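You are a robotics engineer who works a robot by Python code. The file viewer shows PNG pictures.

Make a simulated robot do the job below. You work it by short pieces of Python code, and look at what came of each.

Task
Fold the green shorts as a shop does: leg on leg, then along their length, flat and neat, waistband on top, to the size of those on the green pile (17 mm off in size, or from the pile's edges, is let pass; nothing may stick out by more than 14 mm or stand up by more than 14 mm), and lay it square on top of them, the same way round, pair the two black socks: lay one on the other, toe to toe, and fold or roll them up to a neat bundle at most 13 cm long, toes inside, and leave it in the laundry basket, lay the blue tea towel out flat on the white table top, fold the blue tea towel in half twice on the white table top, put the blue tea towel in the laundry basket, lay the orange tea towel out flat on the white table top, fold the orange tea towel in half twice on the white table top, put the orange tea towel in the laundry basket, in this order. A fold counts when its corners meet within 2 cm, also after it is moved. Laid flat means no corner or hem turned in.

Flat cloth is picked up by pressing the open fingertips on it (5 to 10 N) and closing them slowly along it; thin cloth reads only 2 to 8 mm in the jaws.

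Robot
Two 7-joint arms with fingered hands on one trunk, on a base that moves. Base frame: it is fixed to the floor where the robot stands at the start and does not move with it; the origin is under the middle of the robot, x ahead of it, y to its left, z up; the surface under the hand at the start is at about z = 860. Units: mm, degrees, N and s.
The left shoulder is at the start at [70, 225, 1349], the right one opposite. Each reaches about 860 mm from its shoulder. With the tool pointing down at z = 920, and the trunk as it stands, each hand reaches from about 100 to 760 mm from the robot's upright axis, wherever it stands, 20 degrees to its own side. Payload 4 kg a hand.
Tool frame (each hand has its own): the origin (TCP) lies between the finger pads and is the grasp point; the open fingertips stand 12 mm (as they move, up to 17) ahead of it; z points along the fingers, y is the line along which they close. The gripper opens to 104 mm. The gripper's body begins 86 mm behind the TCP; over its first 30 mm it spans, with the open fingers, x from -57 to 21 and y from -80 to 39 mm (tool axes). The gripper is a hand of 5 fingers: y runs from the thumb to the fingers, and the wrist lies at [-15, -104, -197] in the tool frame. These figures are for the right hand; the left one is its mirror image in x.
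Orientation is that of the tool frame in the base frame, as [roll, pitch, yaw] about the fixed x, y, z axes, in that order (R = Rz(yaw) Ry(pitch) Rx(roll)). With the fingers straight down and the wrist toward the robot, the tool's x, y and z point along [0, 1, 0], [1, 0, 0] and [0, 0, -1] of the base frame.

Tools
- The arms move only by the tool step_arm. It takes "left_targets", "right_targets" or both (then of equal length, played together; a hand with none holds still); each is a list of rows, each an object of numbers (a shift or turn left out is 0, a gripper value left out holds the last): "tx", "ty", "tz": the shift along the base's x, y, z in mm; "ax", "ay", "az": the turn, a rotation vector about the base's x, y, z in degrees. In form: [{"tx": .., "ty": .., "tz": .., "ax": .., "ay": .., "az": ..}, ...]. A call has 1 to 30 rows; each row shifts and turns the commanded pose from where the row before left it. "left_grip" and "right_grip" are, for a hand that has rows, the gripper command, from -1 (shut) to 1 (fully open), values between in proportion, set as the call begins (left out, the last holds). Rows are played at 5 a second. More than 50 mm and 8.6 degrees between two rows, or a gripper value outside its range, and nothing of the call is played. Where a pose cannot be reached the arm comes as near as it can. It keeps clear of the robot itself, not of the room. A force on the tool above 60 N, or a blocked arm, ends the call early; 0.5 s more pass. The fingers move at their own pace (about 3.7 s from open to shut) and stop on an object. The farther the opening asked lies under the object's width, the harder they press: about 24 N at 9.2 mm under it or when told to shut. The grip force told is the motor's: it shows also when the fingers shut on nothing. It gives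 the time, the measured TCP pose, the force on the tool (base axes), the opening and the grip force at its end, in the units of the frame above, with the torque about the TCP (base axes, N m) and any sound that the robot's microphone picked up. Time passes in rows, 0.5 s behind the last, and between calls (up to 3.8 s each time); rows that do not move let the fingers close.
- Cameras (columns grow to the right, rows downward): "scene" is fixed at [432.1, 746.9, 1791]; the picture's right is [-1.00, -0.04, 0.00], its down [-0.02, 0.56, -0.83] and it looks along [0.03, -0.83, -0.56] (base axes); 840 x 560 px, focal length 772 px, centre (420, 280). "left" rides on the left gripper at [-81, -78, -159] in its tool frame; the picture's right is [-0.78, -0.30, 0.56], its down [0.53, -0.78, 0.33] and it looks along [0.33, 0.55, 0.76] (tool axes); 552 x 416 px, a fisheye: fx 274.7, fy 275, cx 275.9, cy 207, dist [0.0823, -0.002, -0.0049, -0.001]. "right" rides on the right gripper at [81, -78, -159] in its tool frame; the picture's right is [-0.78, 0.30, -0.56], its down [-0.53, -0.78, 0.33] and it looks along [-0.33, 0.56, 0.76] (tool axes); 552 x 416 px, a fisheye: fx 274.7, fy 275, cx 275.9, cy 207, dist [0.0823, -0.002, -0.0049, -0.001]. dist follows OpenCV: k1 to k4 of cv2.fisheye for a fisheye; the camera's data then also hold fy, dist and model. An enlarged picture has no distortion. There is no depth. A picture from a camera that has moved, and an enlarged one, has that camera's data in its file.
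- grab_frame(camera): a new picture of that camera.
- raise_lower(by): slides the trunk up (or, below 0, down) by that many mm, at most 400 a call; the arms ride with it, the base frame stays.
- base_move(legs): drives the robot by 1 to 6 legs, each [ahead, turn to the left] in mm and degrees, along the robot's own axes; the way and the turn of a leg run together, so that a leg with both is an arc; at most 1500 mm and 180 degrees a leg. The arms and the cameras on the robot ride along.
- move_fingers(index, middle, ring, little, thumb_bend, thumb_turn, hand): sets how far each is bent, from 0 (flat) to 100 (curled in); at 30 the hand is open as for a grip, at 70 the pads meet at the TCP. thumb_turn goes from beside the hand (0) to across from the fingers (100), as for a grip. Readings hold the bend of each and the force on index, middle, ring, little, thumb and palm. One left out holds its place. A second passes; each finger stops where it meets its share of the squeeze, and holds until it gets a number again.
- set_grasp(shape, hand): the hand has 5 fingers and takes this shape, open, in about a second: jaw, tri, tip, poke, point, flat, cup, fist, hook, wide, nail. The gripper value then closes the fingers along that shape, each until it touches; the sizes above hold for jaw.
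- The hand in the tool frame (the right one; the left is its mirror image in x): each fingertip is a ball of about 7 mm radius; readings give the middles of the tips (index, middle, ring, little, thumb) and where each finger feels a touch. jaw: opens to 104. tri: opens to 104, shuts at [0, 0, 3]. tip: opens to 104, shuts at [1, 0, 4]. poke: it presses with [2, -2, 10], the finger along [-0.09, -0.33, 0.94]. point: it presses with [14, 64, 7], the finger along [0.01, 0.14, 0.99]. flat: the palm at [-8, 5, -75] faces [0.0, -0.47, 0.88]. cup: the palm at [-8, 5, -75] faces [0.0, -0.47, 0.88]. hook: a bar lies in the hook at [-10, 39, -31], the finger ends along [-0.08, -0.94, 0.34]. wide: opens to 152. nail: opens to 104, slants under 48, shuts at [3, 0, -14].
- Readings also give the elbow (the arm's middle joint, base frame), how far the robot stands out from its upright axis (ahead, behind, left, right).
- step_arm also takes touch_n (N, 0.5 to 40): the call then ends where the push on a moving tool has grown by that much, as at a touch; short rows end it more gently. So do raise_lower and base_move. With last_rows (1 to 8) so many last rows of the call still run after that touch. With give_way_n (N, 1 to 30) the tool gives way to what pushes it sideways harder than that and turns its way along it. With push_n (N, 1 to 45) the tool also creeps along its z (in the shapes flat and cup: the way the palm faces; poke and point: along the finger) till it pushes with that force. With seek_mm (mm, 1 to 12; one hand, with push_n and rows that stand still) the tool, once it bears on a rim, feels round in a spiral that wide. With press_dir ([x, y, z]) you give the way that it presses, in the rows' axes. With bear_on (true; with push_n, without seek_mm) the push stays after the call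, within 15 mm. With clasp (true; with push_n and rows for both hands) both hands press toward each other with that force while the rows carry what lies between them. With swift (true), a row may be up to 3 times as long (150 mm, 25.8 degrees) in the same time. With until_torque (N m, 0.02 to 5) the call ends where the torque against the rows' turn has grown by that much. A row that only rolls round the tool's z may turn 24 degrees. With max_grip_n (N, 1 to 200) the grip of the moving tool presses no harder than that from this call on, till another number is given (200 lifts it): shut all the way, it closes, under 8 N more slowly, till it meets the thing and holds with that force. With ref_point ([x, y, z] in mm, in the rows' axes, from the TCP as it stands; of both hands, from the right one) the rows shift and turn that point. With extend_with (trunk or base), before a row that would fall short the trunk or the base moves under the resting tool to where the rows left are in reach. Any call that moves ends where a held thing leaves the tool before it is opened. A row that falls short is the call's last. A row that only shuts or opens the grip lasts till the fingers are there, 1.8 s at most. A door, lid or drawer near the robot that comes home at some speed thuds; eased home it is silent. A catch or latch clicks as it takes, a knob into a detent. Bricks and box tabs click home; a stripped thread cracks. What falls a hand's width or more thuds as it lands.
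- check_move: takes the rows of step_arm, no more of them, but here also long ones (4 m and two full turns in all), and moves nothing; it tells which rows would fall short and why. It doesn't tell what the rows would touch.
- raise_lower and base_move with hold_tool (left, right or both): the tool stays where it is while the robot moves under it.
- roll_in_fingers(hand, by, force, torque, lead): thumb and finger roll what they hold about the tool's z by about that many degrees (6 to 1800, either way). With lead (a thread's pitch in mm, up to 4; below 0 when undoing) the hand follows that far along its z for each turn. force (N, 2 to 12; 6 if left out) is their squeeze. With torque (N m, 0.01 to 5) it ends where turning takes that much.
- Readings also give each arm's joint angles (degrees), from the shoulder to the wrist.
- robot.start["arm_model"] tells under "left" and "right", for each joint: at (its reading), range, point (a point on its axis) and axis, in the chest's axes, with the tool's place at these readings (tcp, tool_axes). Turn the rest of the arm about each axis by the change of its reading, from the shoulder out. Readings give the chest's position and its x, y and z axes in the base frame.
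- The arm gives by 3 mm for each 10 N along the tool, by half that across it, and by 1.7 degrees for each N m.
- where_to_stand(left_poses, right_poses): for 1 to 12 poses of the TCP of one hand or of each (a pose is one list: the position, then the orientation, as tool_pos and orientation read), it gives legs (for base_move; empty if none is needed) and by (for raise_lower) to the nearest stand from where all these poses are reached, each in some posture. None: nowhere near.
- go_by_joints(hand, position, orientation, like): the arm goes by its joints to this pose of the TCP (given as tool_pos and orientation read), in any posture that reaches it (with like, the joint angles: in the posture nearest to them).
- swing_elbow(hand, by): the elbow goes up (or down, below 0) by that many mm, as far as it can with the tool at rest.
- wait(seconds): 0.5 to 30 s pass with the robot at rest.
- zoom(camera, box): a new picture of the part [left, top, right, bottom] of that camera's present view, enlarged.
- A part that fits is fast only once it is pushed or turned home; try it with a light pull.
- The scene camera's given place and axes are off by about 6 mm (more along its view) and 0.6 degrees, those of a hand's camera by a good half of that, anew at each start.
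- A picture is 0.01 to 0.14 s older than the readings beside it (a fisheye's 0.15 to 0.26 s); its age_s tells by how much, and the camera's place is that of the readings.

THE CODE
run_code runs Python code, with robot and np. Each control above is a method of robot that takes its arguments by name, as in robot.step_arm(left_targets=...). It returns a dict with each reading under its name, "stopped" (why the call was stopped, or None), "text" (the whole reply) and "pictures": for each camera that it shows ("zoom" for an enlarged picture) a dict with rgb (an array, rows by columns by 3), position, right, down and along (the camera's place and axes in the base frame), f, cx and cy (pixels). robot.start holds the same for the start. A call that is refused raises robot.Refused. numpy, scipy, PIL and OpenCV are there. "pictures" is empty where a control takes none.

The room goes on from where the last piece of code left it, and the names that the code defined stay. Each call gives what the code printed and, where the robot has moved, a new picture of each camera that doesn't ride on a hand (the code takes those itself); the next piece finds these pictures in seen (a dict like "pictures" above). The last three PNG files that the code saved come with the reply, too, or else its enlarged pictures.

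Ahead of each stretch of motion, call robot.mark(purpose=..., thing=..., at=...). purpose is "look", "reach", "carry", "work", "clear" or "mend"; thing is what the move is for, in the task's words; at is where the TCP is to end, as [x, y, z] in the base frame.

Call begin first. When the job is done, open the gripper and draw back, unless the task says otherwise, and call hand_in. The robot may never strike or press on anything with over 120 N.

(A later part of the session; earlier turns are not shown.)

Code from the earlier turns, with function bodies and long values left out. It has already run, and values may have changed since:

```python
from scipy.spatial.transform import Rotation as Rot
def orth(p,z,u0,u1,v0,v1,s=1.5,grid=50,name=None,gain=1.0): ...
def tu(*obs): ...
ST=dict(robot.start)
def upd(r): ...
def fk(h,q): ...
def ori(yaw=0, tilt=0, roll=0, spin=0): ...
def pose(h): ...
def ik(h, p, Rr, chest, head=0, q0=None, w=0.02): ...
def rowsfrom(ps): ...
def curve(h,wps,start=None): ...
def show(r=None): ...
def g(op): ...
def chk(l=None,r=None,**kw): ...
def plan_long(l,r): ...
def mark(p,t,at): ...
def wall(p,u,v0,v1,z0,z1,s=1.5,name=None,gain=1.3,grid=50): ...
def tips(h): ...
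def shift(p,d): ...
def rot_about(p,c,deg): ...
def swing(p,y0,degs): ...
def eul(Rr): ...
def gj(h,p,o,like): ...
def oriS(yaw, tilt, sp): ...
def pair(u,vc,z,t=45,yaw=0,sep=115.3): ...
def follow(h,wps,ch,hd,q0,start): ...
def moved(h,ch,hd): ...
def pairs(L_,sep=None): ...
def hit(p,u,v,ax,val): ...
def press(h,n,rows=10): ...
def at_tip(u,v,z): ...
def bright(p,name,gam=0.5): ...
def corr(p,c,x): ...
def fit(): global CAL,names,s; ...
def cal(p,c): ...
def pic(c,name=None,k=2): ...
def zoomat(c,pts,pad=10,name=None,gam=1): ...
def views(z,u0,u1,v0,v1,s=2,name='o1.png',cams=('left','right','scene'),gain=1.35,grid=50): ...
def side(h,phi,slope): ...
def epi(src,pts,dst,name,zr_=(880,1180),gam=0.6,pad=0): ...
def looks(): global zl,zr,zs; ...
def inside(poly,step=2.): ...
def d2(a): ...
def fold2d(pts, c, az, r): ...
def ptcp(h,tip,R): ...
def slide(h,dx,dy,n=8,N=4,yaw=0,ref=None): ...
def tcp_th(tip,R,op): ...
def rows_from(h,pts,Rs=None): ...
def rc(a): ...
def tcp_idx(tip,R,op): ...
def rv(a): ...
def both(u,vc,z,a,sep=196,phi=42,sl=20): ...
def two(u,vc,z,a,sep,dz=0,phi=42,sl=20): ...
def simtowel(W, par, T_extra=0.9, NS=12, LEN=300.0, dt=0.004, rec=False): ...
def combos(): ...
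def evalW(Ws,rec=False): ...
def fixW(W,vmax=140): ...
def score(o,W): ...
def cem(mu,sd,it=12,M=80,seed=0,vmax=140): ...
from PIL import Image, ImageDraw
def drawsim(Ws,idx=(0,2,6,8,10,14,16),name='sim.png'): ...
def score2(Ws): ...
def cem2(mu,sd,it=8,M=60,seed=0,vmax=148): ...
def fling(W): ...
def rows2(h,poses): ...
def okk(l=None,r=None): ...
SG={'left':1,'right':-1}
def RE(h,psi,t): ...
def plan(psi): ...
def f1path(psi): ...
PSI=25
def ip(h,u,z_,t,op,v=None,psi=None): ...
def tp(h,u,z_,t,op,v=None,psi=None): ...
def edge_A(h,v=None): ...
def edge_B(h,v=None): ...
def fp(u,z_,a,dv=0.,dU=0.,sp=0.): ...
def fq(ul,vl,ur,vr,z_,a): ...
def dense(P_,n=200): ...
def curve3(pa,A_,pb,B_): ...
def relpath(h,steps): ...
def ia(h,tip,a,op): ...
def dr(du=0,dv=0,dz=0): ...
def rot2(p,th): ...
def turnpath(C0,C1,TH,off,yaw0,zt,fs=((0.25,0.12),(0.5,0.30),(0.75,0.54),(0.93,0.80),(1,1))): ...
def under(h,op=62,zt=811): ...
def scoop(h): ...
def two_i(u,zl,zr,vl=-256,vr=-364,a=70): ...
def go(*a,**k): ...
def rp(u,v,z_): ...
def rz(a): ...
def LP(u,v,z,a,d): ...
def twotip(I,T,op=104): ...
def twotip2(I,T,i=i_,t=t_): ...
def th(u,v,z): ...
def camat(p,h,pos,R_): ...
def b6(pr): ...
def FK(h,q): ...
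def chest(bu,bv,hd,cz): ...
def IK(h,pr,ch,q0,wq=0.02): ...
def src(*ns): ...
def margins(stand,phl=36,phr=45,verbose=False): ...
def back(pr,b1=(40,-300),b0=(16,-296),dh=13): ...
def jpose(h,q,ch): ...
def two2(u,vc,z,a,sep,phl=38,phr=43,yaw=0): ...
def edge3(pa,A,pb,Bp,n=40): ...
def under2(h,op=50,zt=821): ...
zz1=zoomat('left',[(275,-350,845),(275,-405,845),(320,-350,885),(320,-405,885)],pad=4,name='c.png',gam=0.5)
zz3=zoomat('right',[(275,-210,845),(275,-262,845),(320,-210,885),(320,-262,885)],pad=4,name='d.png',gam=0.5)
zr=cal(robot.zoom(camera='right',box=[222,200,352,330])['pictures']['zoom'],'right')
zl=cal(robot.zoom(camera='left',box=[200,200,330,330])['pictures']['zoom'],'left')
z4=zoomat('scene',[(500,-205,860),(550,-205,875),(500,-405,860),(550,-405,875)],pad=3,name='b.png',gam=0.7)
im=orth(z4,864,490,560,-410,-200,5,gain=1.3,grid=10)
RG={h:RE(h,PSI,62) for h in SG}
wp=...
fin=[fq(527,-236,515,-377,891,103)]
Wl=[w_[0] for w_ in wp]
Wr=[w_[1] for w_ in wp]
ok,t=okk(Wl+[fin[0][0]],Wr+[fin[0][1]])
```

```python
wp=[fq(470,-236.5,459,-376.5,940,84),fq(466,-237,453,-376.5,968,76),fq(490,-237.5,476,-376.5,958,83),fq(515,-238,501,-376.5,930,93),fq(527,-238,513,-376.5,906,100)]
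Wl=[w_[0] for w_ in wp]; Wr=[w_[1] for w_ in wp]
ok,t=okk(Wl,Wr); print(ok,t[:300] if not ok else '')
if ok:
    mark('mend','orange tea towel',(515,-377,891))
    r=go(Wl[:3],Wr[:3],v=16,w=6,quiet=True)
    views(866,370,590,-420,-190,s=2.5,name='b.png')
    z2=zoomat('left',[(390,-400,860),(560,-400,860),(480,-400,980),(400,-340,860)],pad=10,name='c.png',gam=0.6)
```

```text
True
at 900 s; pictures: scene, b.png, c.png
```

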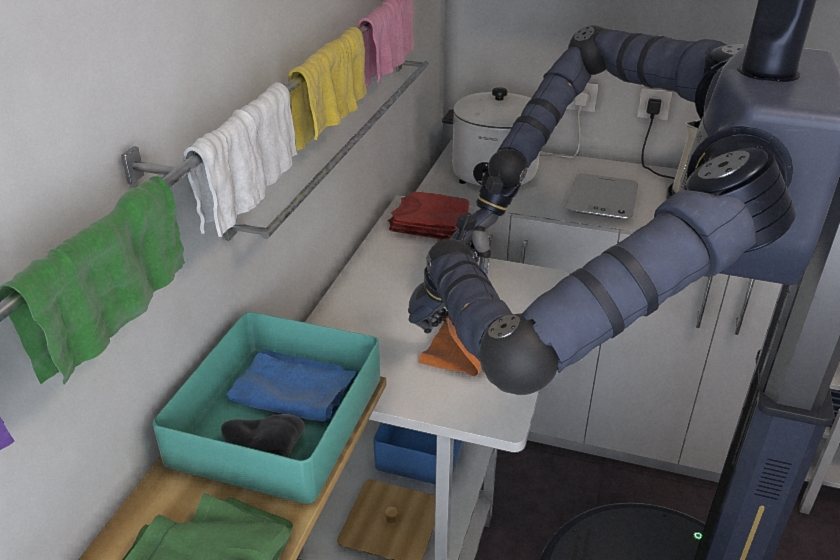

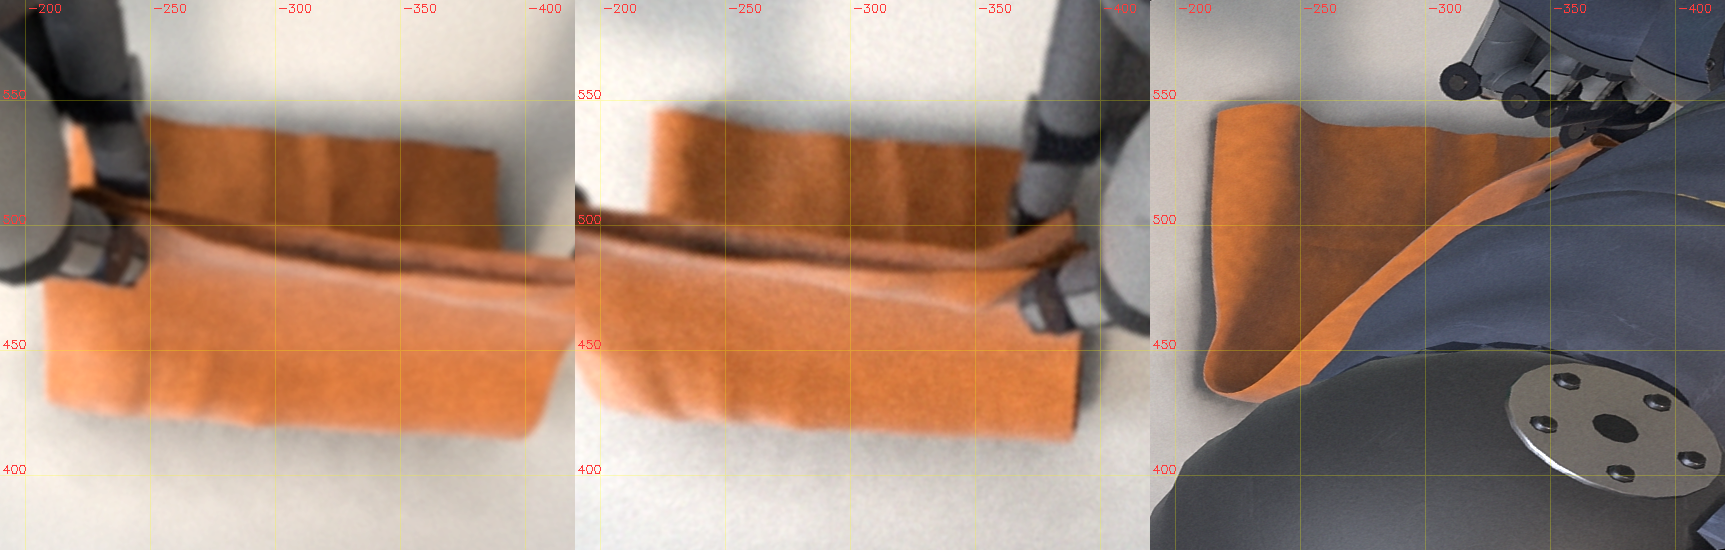

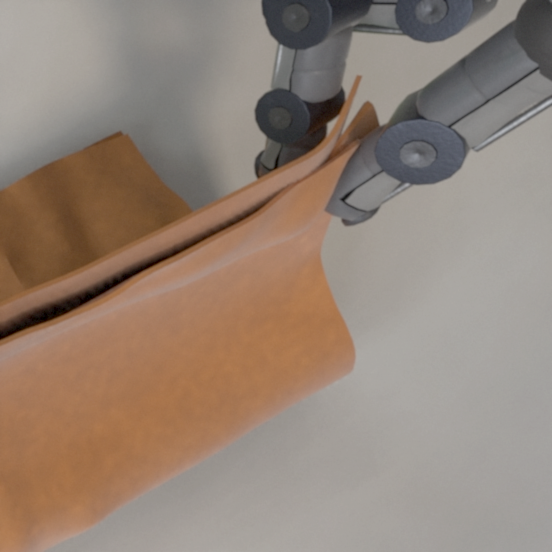

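```python
mark('work','orange tea towel',(513,-377,891))
wp=[fq(513,-238,499,-376.5,930,93),fq(525,-238,511,-376.5,906,100),fq(528,-238,514,-376.5,892,103)]
Wl=[w_[0] for w_ in wp]; Wr=[w_[1] for w_ in wp]
ok,t=okk(Wl,Wr); print(ok,t[:300] if not ok else '')
r=go(Wl,Wr,v=14,w=5)
views(866,370,590,-420,-190,s=2.5,name='b.png')
z2=zoomat('left',[(400,-400,860),(560,-400,860),(520,-400,930),(410,-340,860)],pad=8,name='c.png',gam=0.6)
z1=zoomat('right',[(410,-210,860),(570,-210,860),(530,-210,930),(420,-270,860)],pad=8,name='d.png',gam=0.6)
print(tips('left')[[0,4]],tips('right')[[0,4]])
```

```text
True 
left pos [ 528.2 -238.   891.5] y [ 0.77 -0.19 -0.61] z [-0.63 -0.38 -0.68] F [-1.1  0.9  1. ] open 0.0 grip 15.3 ff [0.0, 0.0, 0.1, 0.0, 0.0, 0.0] q [57, 28, -83, 69, 89, -58, 38] elb [ 346.   58. 1187.]
right pos [ 513.3 -376.6  891.8] y [ 0.77  0.19 -0.61] z [-0.63  0.37 -0.68] F [ 0.6  3.5 -0.1] open 0.0 grip 14.8 ff [0.0, 0.0, 0.0, 0.1, 0.0, 0.1] q [74, 27, -113, 71, 111, -43, 36] elb [ 368. -663. 1255.]
t 902.2 base [  17. -299.] -1.1 chest z 1348.5
[[ 529.9 -242.   884.8]
 [ 521.1 -237.   893.7]] [[ 514.7 -372.2  886.1]
 [ 504.6 -376.3  895.2]]
at 902 s; pictures: scene, b.png, c.png, d.png
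```

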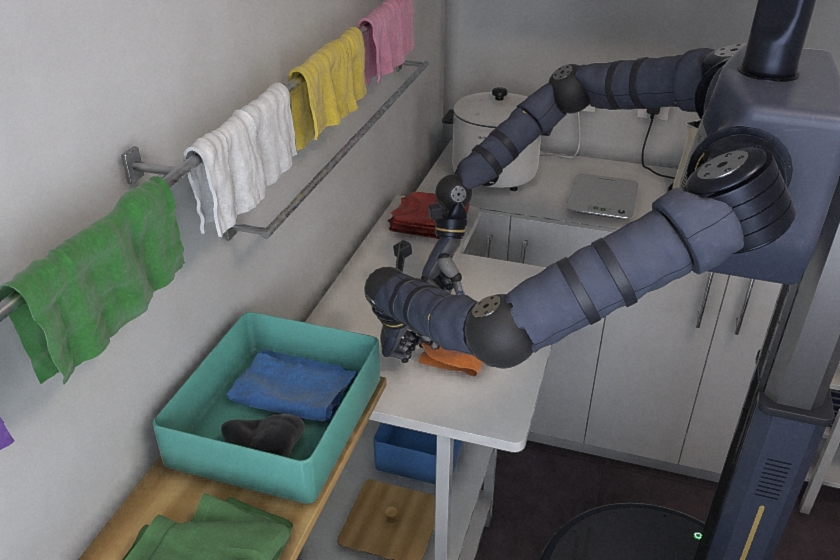

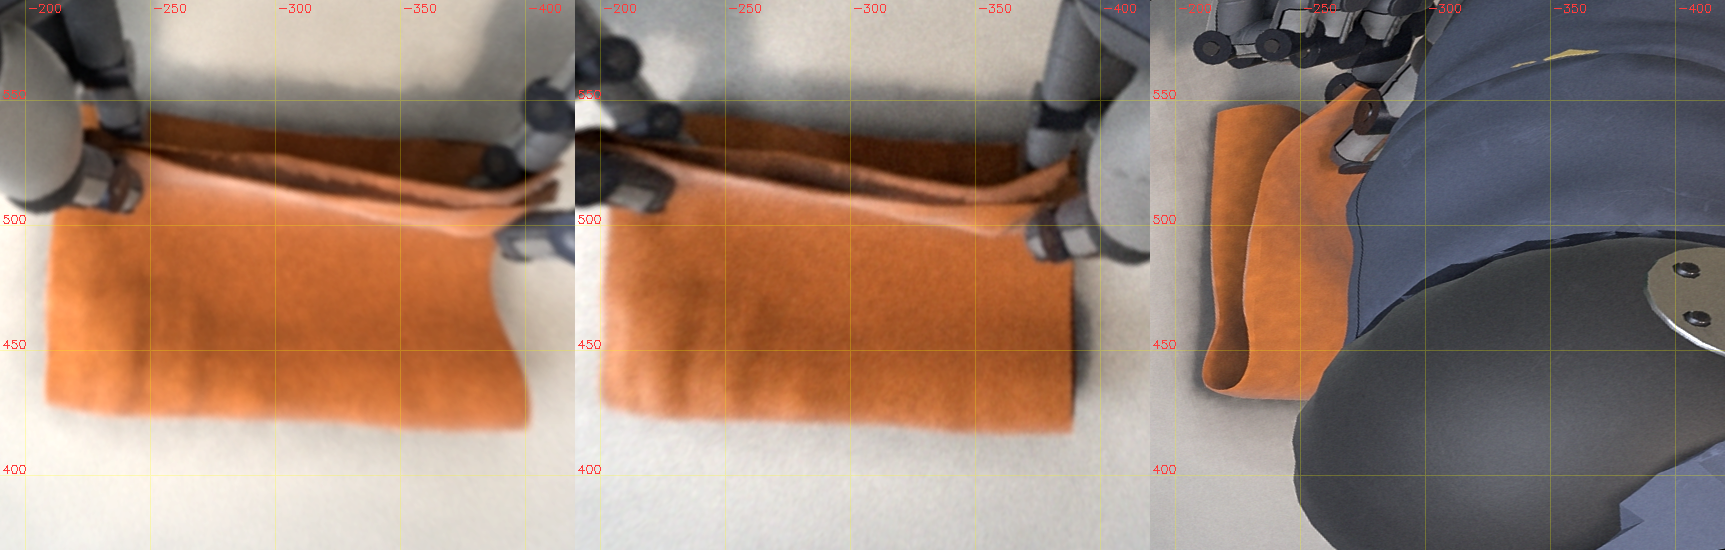

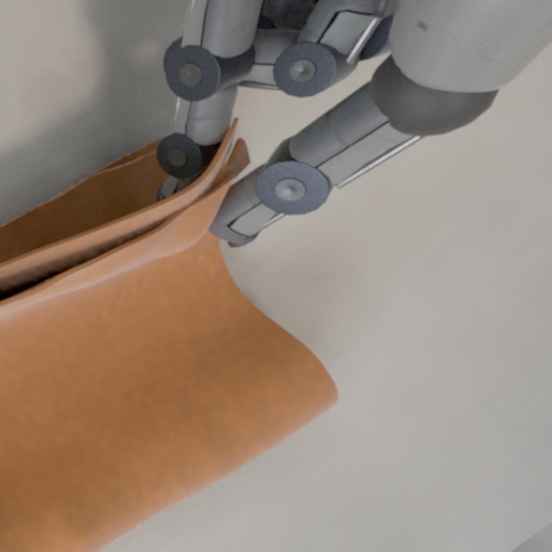

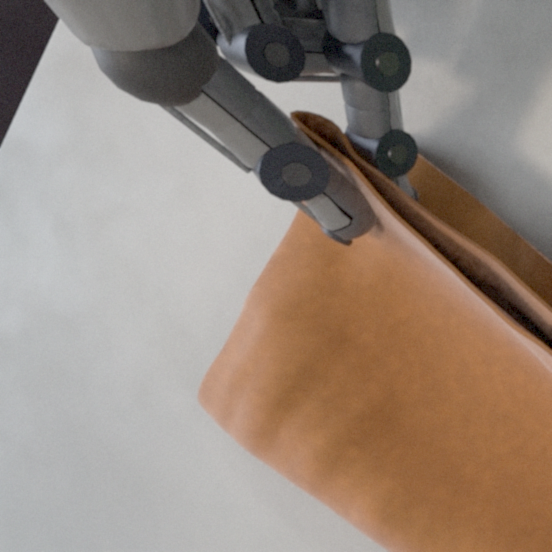

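```python
steps=[(1,0,-2,103,2),(3,0,-4,102,7),(5,2,-5,101,13),(8,8,-5,99,19),(12,18,-5,96,24),(16,30,-4,92,24),(18,44,0,86,24),(16,56,14,78,24),(10,62,36,70,24)]
Wl=relpath('left',steps); Wr=relpath('right',steps)
ok,t=okk(Wl,Wr); print(ok,t[:300] if not ok else '')
if ok:
    mark('clear','orange tea towel',Wr[-1][0])
    r=upd(robot.step_arm(left_targets=rows2('left',Wl),right_targets=rows2('right',Wr),left_grip=g(24),right_grip=g(24))); show(r)
    views(868,390,590,-420,-190,s=2.5,name='b.png')
    z2=zoomat('left',[(490,-405,860),(560,-405,860),(530,-400,900),(500,-340,860),(560,-340,880)],pad=6,name='c.png',gam=0.6)
    z1=zoomat('right',[(490,-405,860),(560,-405,860),(530,-400,900),(500,-340,860),(560,-340,880)],pad=6,name='d.png',gam=0.6)
```

```text
True 
left pos [ 523.3 -174.   926.3] y [ 0.97 -0.2  -0.1 ] z [-0.17 -0.37 -0.91] F [1.3 1.  1. ] open 27.0 grip 0.1 ff [0.1, 0.1, 0.0, 0.1, 0.1, 0.1] q [52, 51, -83, 102, 49, -36, 60] elb [ 272.  164. 1211.]
right pos [ 508.1 -438.5  927.6] y [ 0.97  0.2  -0.1 ] z [-0.17  0.38 -0.91] F [-1.1  2.9  1.7] open 25.3 grip 0.1 ff [0.0, 0.0, 0.0, 0.1, 0.0, 0.1] q [72, 49, -111, 103, 44, -26, 77] elb [ 294. -768. 1272.]
t 904.7 base [  17. -299.] -1.1 chest z 1348.0
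at 905 s; pictures: scene, b.png, c.png, d.png
```

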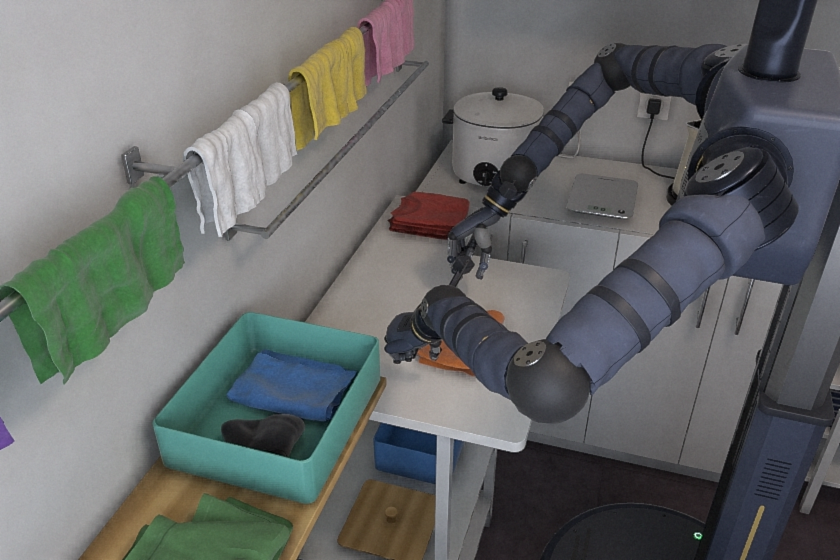

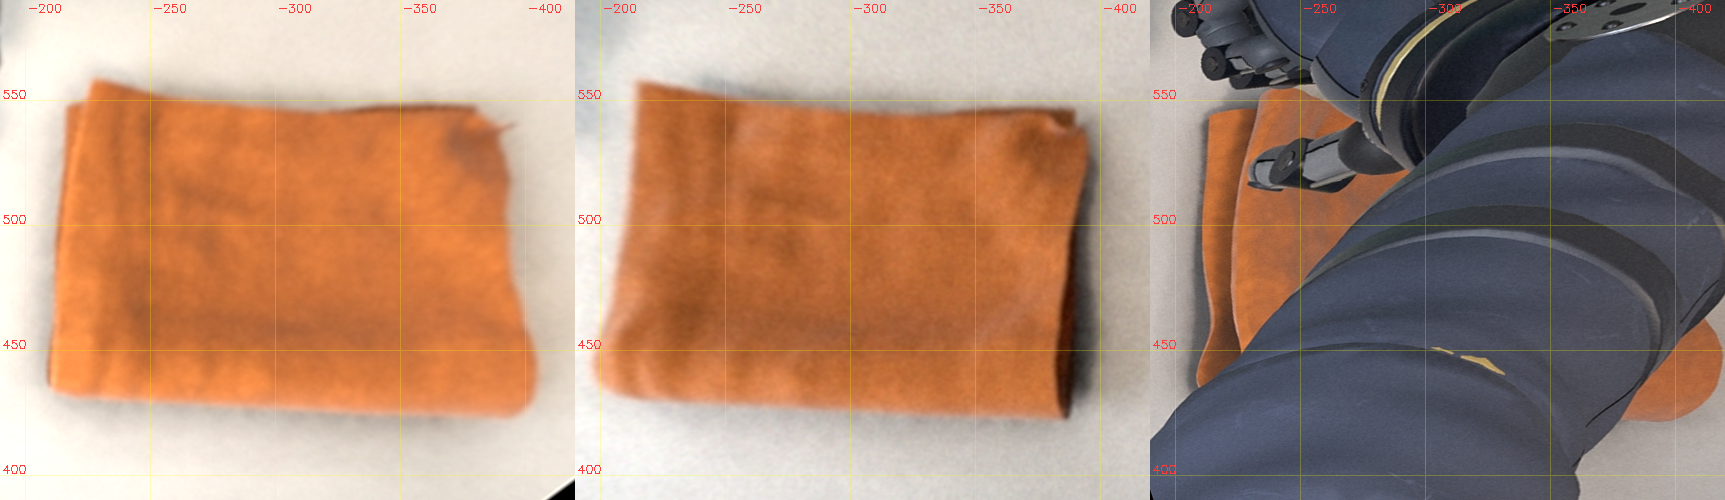

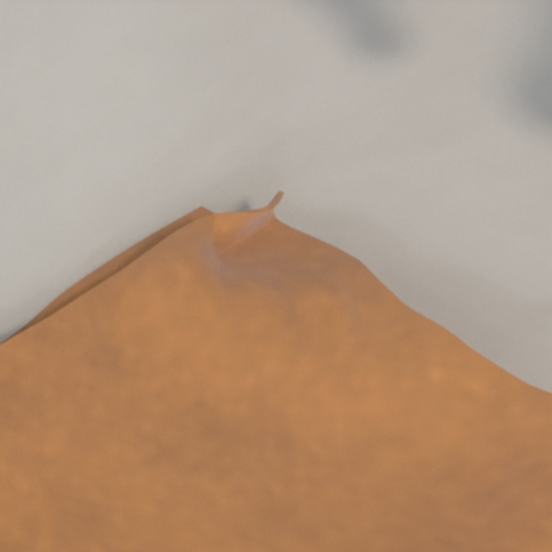

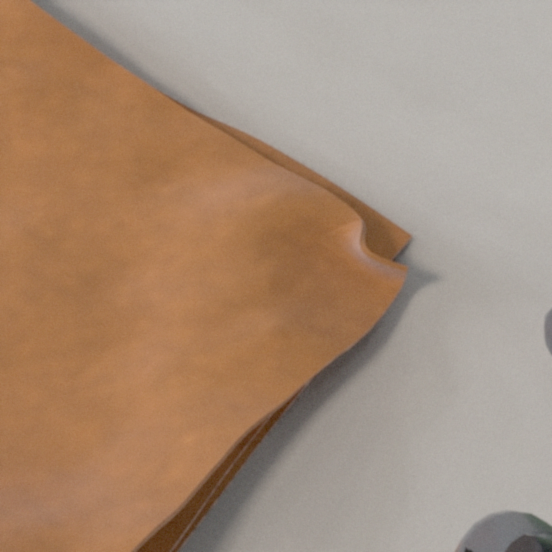

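```python
print('outer',tu((z2,282,192),(z1,408,267)),'inner',tu((z2,201,206),(z1,412,237)))
z3=zoomat('left',[(520,-205,860),(570,-205,860),(540,-215,900),(520,-250,860),(570,-250,880)],pad=6,name='c.png',gam=0.6)
z4=zoomat('right',[(520,-205,860),(570,-205,860),(540,-215,900),(520,-250,860),(570,-250,880)],pad=6,name='d.png',gam=0.6)
z5=zoomat('scene',[(420,-205,860),(570,-205,860),(540,-215,900),(420,-250,890)],pad=4,name='b.png',gam=0.7)
```

```text
outer (array([ 539.1, -394.7,  869.6]), [0.2, 0.2]) inner (array([ 550.4, -389.1,  857.5]), [0.2, 0.2])
at 905 s; pictures: c.png, d.png, b.png
```

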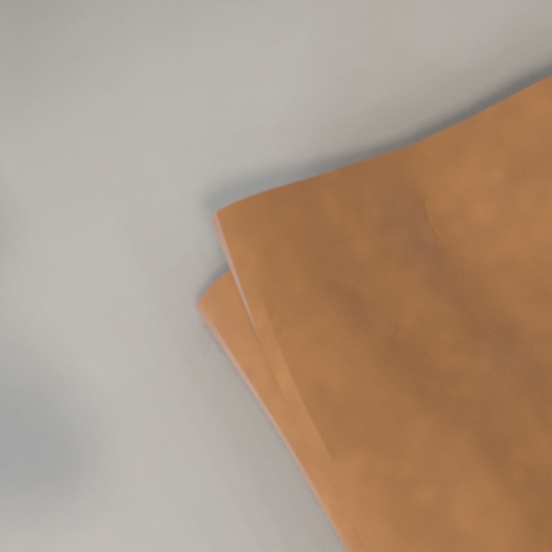

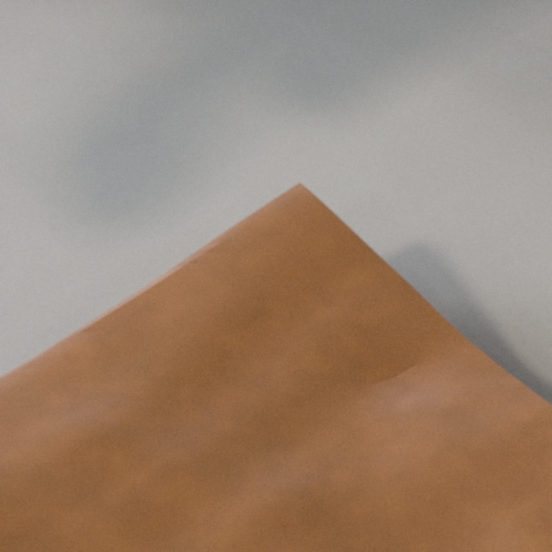

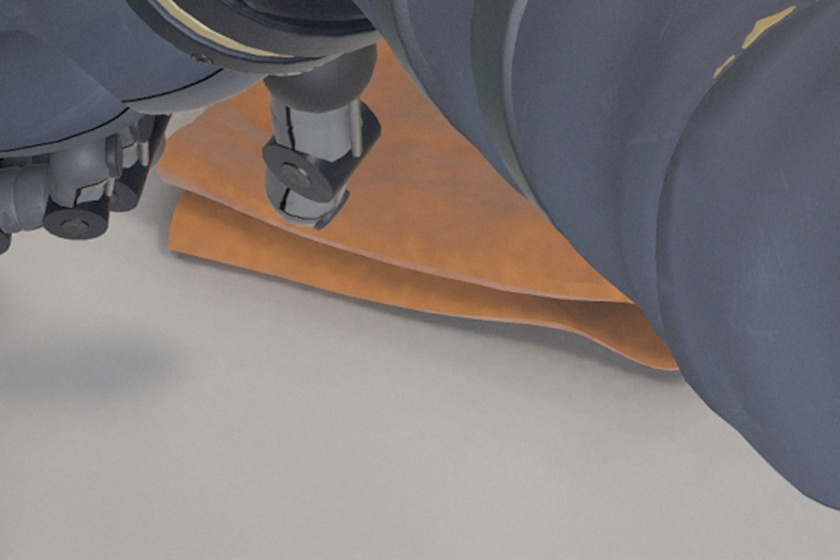

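```python
a,e=tu((z3,217,213),(z4,300,183),(z5,161,172)); print('flap',a,e,tu((z3,217,213),(z5,161,172)))
b,e=tu((z3,198,303),(z5,171,250)); print('base',b,e,np.linalg.norm(a-b))
print([hit(z2,201,206,2,z) for z in (862,866)],[hit(z1,412,237,2,z) for z in (862,866)])
```

```text
flap [ 551.9 -225.6  878.3] [1.5, 1.5, 2.8] (array([ 550.8, -224.9,  879. ]), [2.1, 2.1])
base [ 546.  -217.4  865. ] [1.7, 1.7] 16.701496938897375
[array([ 549., -385.,  862.]), array([ 548., -382.,  866.])] [array([ 548., -390.,  862.]), array([ 547., -391.,  866.])]
at 905 s; pictures: none, as the robot has not moved
```

```python
KP=dict(corner=(545,-391),foldEnd=(550,-218),loopL=(432,-210),loopR=(424,-390))
C0=np.array([488.,-302.]); C1=np.array([382.,-272.]); TH=-92; off=np.array([22.,0.]); FS=((0.25,0.1),(0.5,0.25),(0.75,0.47),(0.93,0.75),(1,1))
T,mins=turnpath(C0,C1,TH,off,90,872.3,fs=FS)
T=[(p,R_@Rot.from_euler('x',-0.5,degrees=True).as_matrix()) for p,R_ in T]; print(mins)
print({k:(C1+rot2(np.array(v)-C0,-90)).round() for k,v in KP.items()},T[-1][0])
Wr=[(np.array([505,-380,935.]),RE('right',52,-5)),(T[0][0]+[0,-8,44],T[0][1]),(T[0][0]+[0,0,24],T[0][1])]
Wl=[(np.array([440,-150,935.]),rv(50)@RG['left']),ip('left',360,914,30,44,v=-135),ip('left',345,905,38,44,v=-130)]
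ok,t=okk(Wl+[Wl[-1]]*len(T),Wr+T); print(ok,t[:400] if not ok else '')
if ok:
    mark('reach','orange tea towel',T[0][0])
    r=go(Wl,Wr,lg=g(46),rg=g(88),v=26,w=6.5)
    print(tips('right')[[0,4]])
    views(868,390,590,-420,-190,s=2.5,name='o1.png',cams=('right','scene'))
    z1=zoomat('left',[(410,-400,860),(560,-390,860),(560,-210,890),(420,-210,860)],pad=8,name='c.png',gam=0.6)
    z5=zoomat('scene',[(410,-205,860),(570,-205,860),(560,-400,880),(410,-400,900)],pad=4,name='b.png',gam=0.7)
```

```text
[424. 384. 354. 333. 316. 291.]
{'corner': array([ 293., -329.]), 'foldEnd': array([ 466., -334.]), 'loopL': array([ 474., -216.]), 'loopR': array([ 294., -208.])} [ 381.23221107 -293.98659819  872.3       ]
True 
left pos [ 321.6 -119.7  891.1] y [ 0.72 -0.33  0.62] z [ 0.56 -0.26 -0.79] F [1.8 0.8 1. ] open 46.6 grip 0.1 ff [0.0, 0.0, 0.0, 0.0, 0.0, 0.0] q [-14, 62, -63, 116, -92, -46, 125] elb [  62.  206. 1179.]
right pos [ 509.8 -302.7  895.7] y [0.01 1.   0.01] z [ 0.01  0.01 -1.  ] F [-1.2  1.1 -0.3] open 87.4 grip 0.0 ff [0.0, 0.1, 0.0, 0.0, 0.0, 0.0] q [72, 22, -110, 78, 110, -32, -53] elb [ 376. -638. 1244.]
t 908.2 base [  17. -299.] -1.1 chest z 1348.1
[[ 509.8 -250.8  892.6]
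 [ 510.  -353.8  892.8]]
at 908 s; pictures: scene, o1.png, c.png, b.png
```

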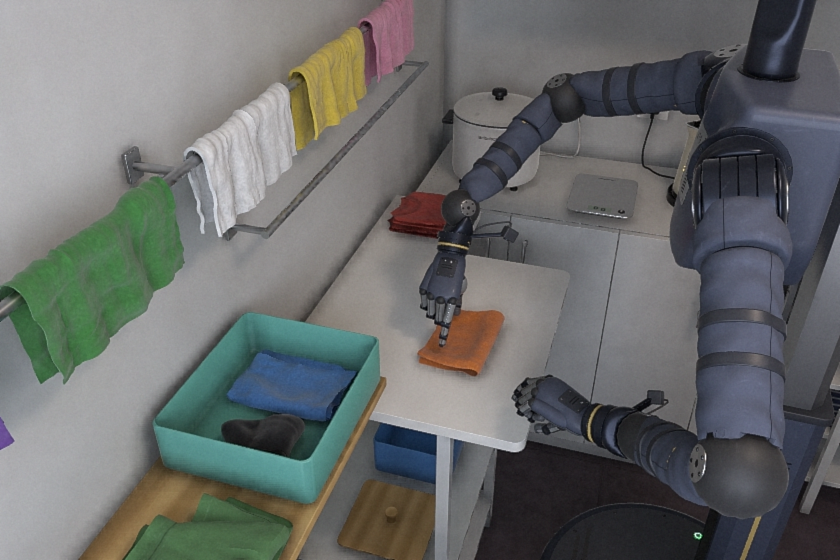

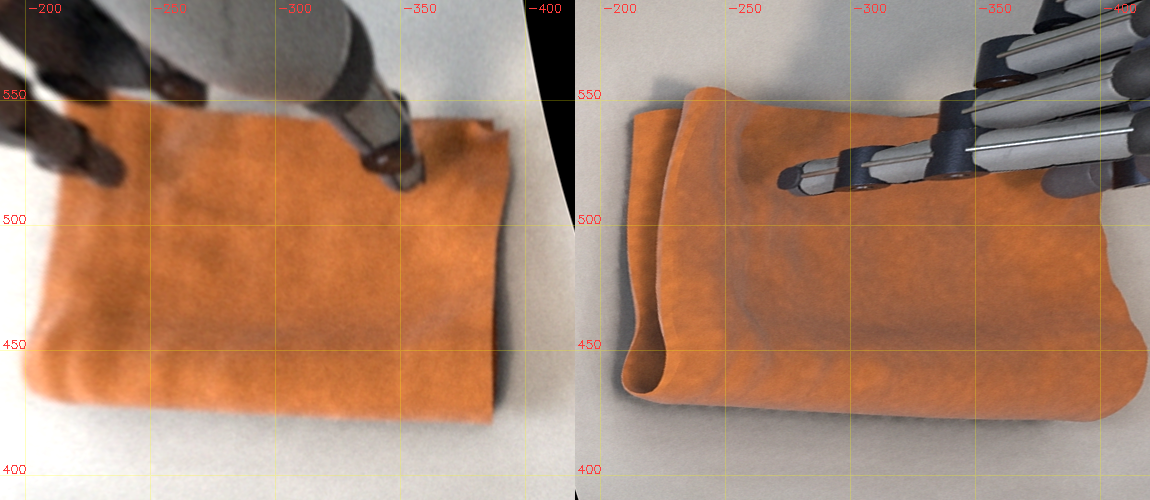

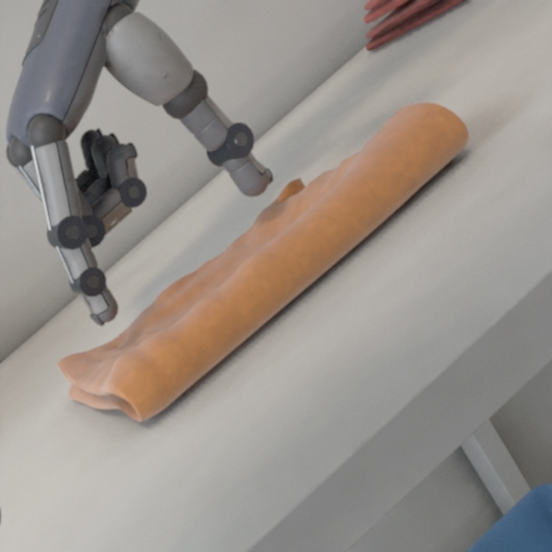

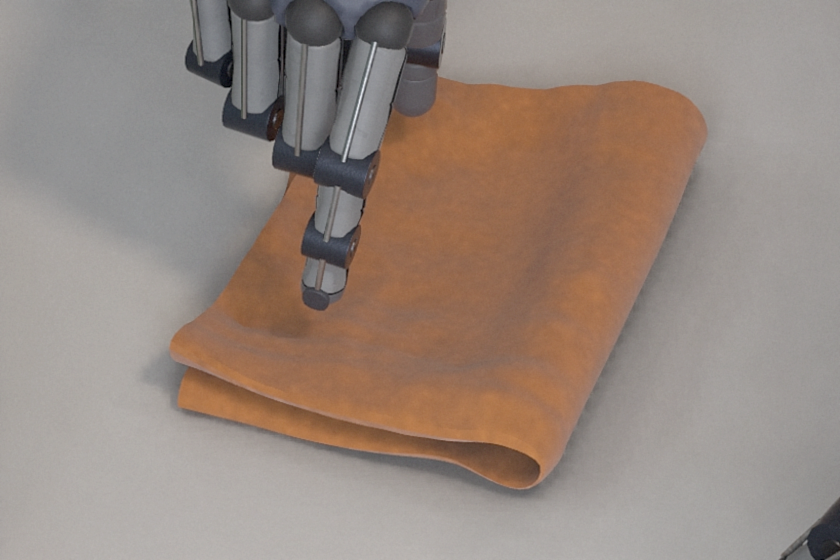

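```python
mark('carry','orange tea towel',T[-1][0])
f0=ST['right_ft_force'][2]
r=go(None,[(T[0][0]+[0,0,-0.6],T[0][1])],n=4,quiet=True); print(tips('right')[[0,4]],ST['right_ft_force'][2]-f0)
if ST['right_ft_force'][2]-f0>2.5:
    r=go(None,T[1:],v=12,w=6,sr=(T[0][0]+[0,0,-0.6],T[0][1]))
    print(tips('right')[[0,4]])
views(868,270,500,-380,-160,s=2.5,name='o1.png',cams=('right','scene'))
z1=zoomat('left',[(280,-190,840),(280,-345,840),(340,-345,895),(340,-190,895)],pad=8,name='c.png',gam=0.6)
z5=zoomat('scene',[(280,-190,850),(490,-190,860),(490,-350,880),(280,-350,890)],pad=4,name='b.png',gam=0.7)
```

```text
[[ 509.4 -249.5  870.1]
 [ 510.3 -352.5  870.7]] 4.1
left pos [ 321.8 -119.9  890.7] y [ 0.72 -0.33  0.61] z [ 0.56 -0.26 -0.79] F [1.6 1.6 1.4] open 46.6 grip 0.1 ff [0.0, 0.0, 0.0, 0.0, 0.0, 0.0] q [-14, 62, -63, 116, -92, -46, 125] elb [  63.  206. 1178.]
right pos [ 381.5 -292.9  874.6] y [ 1.   -0.03  0.01] z [ 0.01  0.01 -1.  ] F [-0.5  0.5  2.9] open 88.6 grip 1.0 ff [0.0, 0.0, 0.1, 0.0, 0.0, 0.1] q [36, 19, -92, 110, -2, -91, 92] elb [ 267. -616. 1089.]
t 913.6 base [  17. -299.] -1.1 chest z 1347.4
[[ 430.8 -294.3  870.4]
 [ 336.6 -291.3  870.4]]
at 914 s; pictures: scene, o1.png, c.png, b.png
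```

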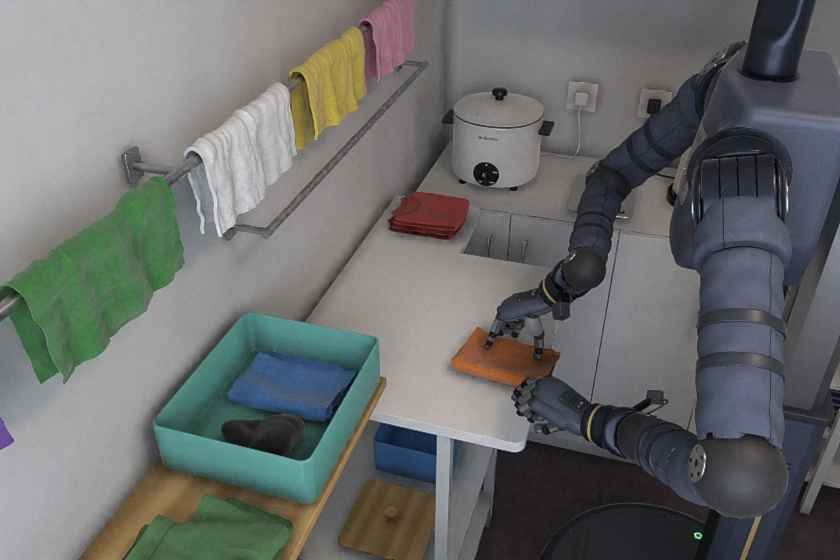

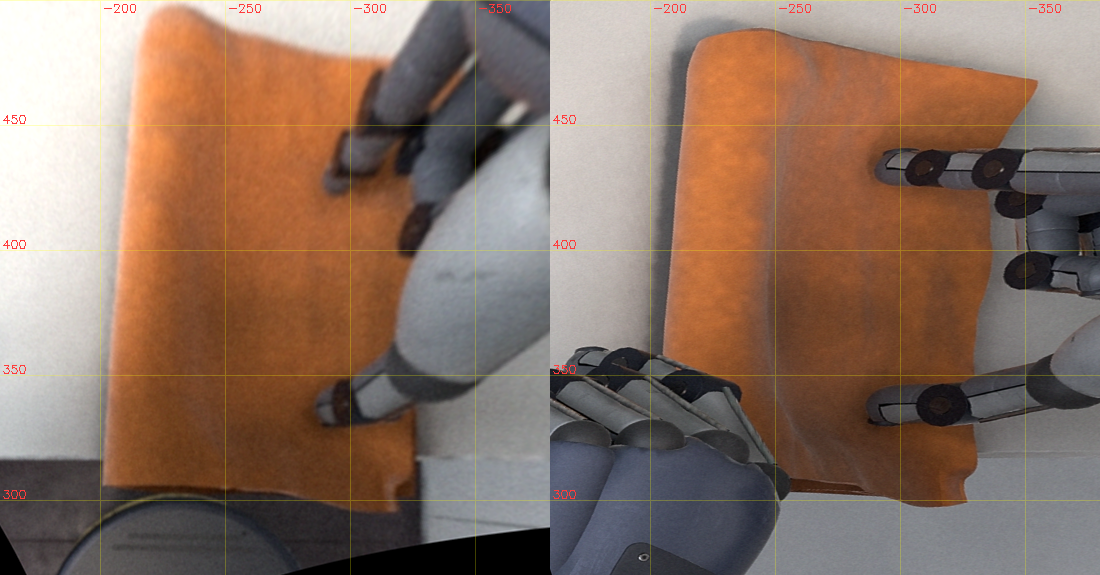

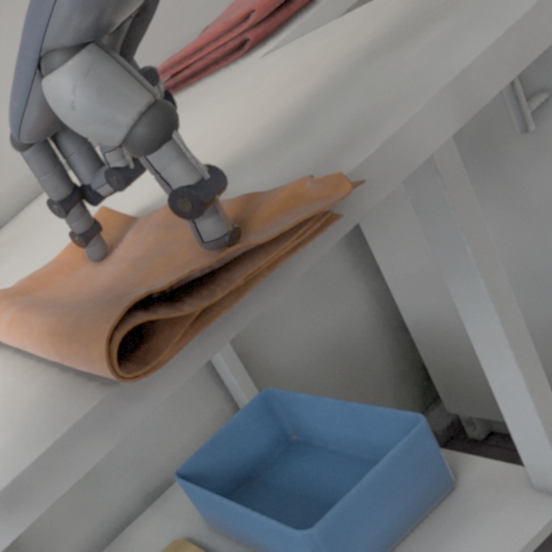

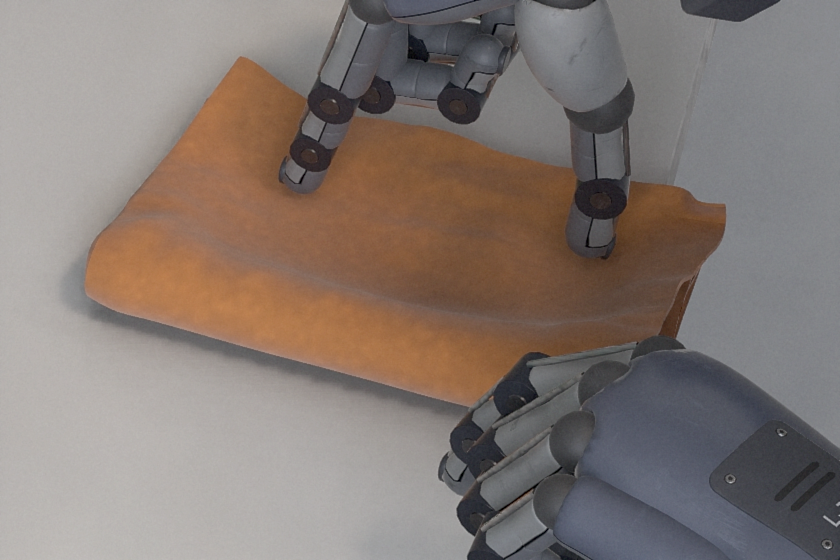

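```python
Tn=(T[-1][0]+[-10,0,-0.5],T[-1][1])
Wl=[ip('left',312,905,45,50,v=-185),tp('left',254,840,58,50,v=-255),tp('left',266,826,64,50,v=-288)]
ok,t=okk(Wl,[T[-1],Tn,Tn]); print(ok,t[:300] if not ok else '')
if ok:
    mark('reach','orange tea towel',(308,-297,866))
    r=go(Wl,[(T[-1][0]+[-4,0,-0.5],T[-1][1]),Tn,Tn],lg=g(50),v=26,w=6.5,sr=T[-1])
    print(tips('left')[[0,4]],tips('right')[[0,4]])
    z1=zoomat('left',[(290,-195,840),(290,-345,840),(300,-345,895),(300,-195,895)],pad=8,name='c.png',gam=0.55)
    z2=zoomat('left',[(290,-295,845),(290,-345,845),(300,-345,885),(300,-295,885)],pad=6,name='d.png',gam=0.55)
    z5=zoomat('scene',[(275,-190,850),(490,-190,860),(490,-350,880),(275,-350,890)],pad=4,name='b.png',gam=0.7)
```

```text
True 
left pos [ 277.9 -293.4  856.1] y [ 0.39 -0.18  0.9 ] z [ 0.82 -0.38 -0.43] F [2.3 3.  1.2] open 49.4 grip 0.0 ff [0.0, 0.1, 0.0, 0.1, 0.0, 0.0] q [-10, 26, -75, 81, -126, -70, 135] elb [  44.   51. 1046.]
right pos [ 372.3 -292.8  874.1] y [ 1.   -0.03  0.01] z [ 0.01  0.   -1.  ] F [0.3 0.7 3.5] open 81.4 grip 0.6 ff [0.0, 0.0, 0.0, 0.1, 0.1, 0.0] q [35, 18, -92, 110, -3, -92, 93] elb [ 263. -616. 1086.]
t 916.0 base [  17. -299.] -1.1 chest z 1347.4
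[[ 293.6 -301.4  883.7]
 [ 267.6 -288.2  825.7]] [[ 421.5 -294.3  869.8]
 [ 328.2 -291.3  869.6]]
at 916 s; pictures: scene, c.png, d.png, b.png
```

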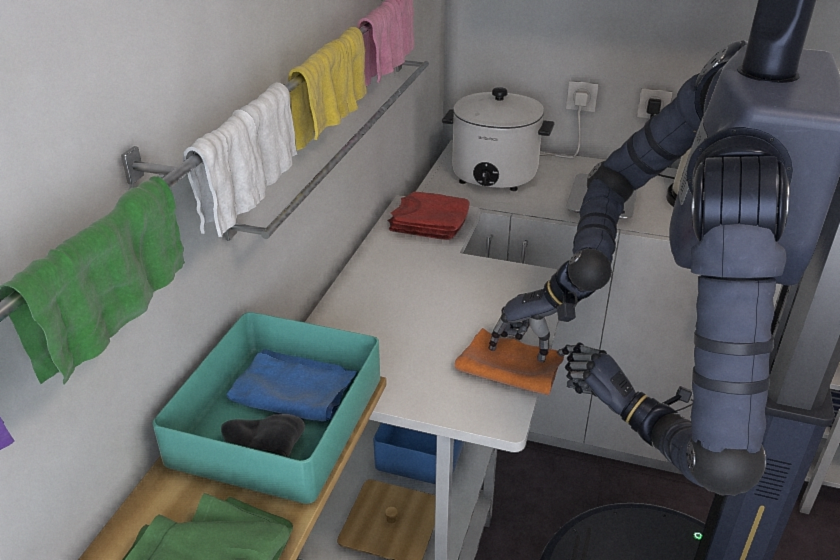

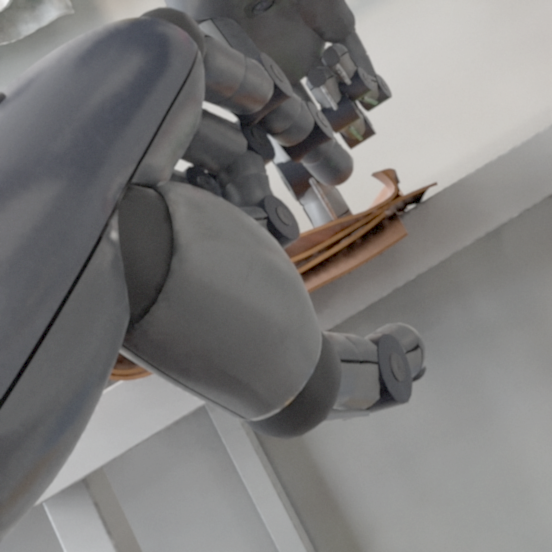

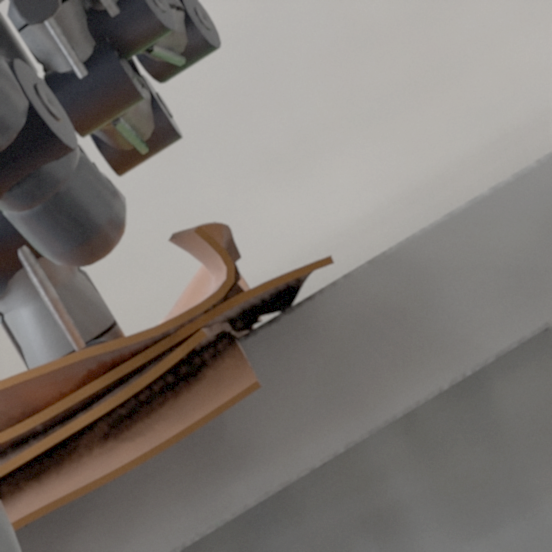

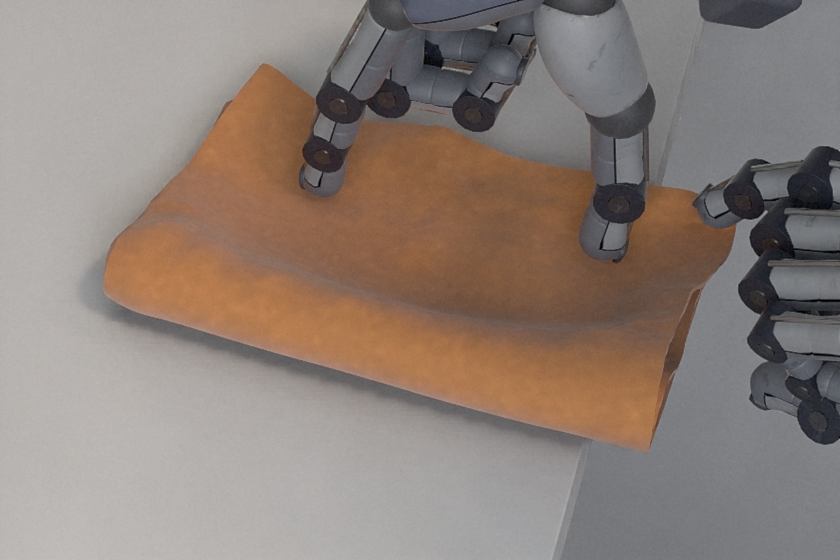

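```python
for n,uv in dict(top=(171,238),second=(332,260),third=(228,324),bottom=(260,385)).items():
    print(n,[hit(z2,*uv,0,u).tolist() for u in (288,294,300)])
z4=zoomat('right',[(280,-295,860),(280,-340,860),(335,-340,870),(335,-295,870)],pad=8,name='d.png',gam=0.6)
z6=zoomat('scene',[(430,-280,860),(480,-280,860),(480,-345,890),(430,-345,890)],pad=4,name='b.png',gam=0.7)
z7=zoomat('right',[(430,-280,860),(480,-280,860),(480,-345,890),(430,-345,890)],pad=6,name='c.png',gam=0.6)
```

```text
top [[288.0, -310.0, 874.0], [294.0, -311.0, 874.0], [300.0, -311.0, 875.0]]
second [[288.0, -327.0, 860.0], [294.0, -328.0, 861.0], [300.0, -329.0, 861.0]]
third [[288.0, -311.0, 860.0], [294.0, -311.0, 860.0], [300.0, -312.0, 861.0]]
bottom [[288.0, -310.0, 851.0], [294.0, -311.0, 851.0], [300.0, -311.0, 851.0]]
at 916 s; pictures: d.png, b.png, c.png
```

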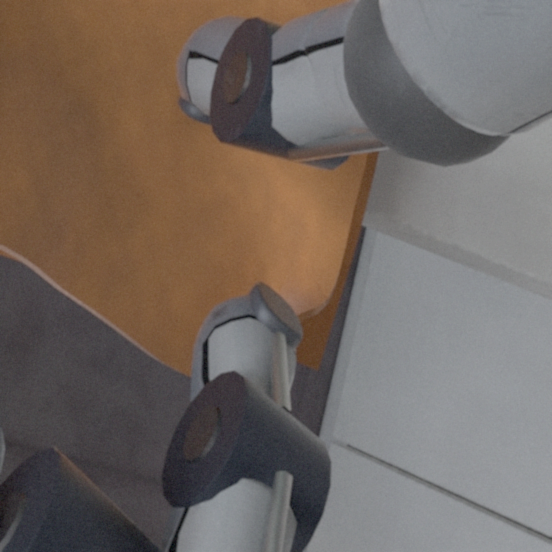

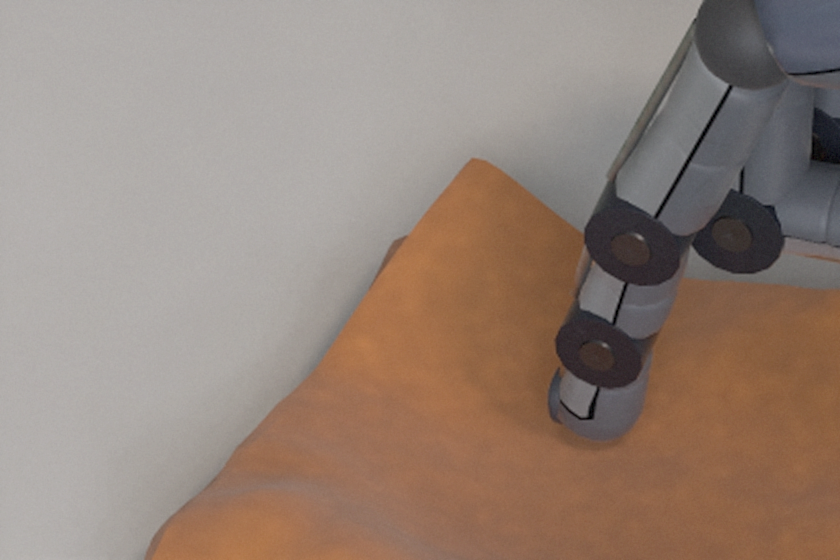

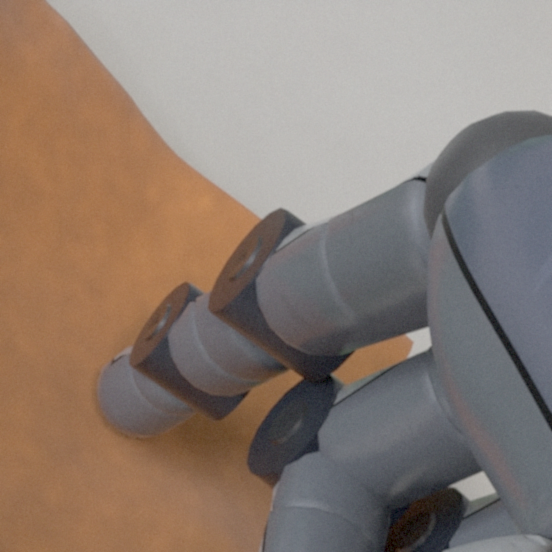

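```python
mark('reach','orange tea towel',(308,-297,866))
Wr=[(Tn[0]+[2,-2,28],Tn[1]),(np.array([410,-385,950.]),ori(18,12)),(np.array([410,-480,990.]),ori(42,32))]
Wl=[pose('left'),tp('left',285,825,66,52,v=-292),tp('left',306.5,826,66,52,v=-295)]
ok,t=okk(Wl+[tp('left',306,858.5,62,0,v=-296)],Wr+[Wr[-1]]); print(ok,t[:300] if not ok else '')
if ok:
    r=go(Wl,Wr,lg=g(52),rg=g(88),v=30,w=6.5,quiet=True)
    print(tips('left')[[0,4]])
    z2=zoomat('left',[(290,-285,835),(290,-345,835),(300,-345,885),(300,-285,885)],pad=6,name='c.png',gam=0.55)
    z4=zoomat('right',[(280,-270,840),(280,-340,840),(335,-340,880),(335,-270,880)],pad=6,name='d.png',gam=0.6)
```

```text
True 
[[ 332.6 -307.7  886.2]
 [ 306.9 -294.7  825.5]]
at 919 s; pictures: scene, c.png, d.png
```

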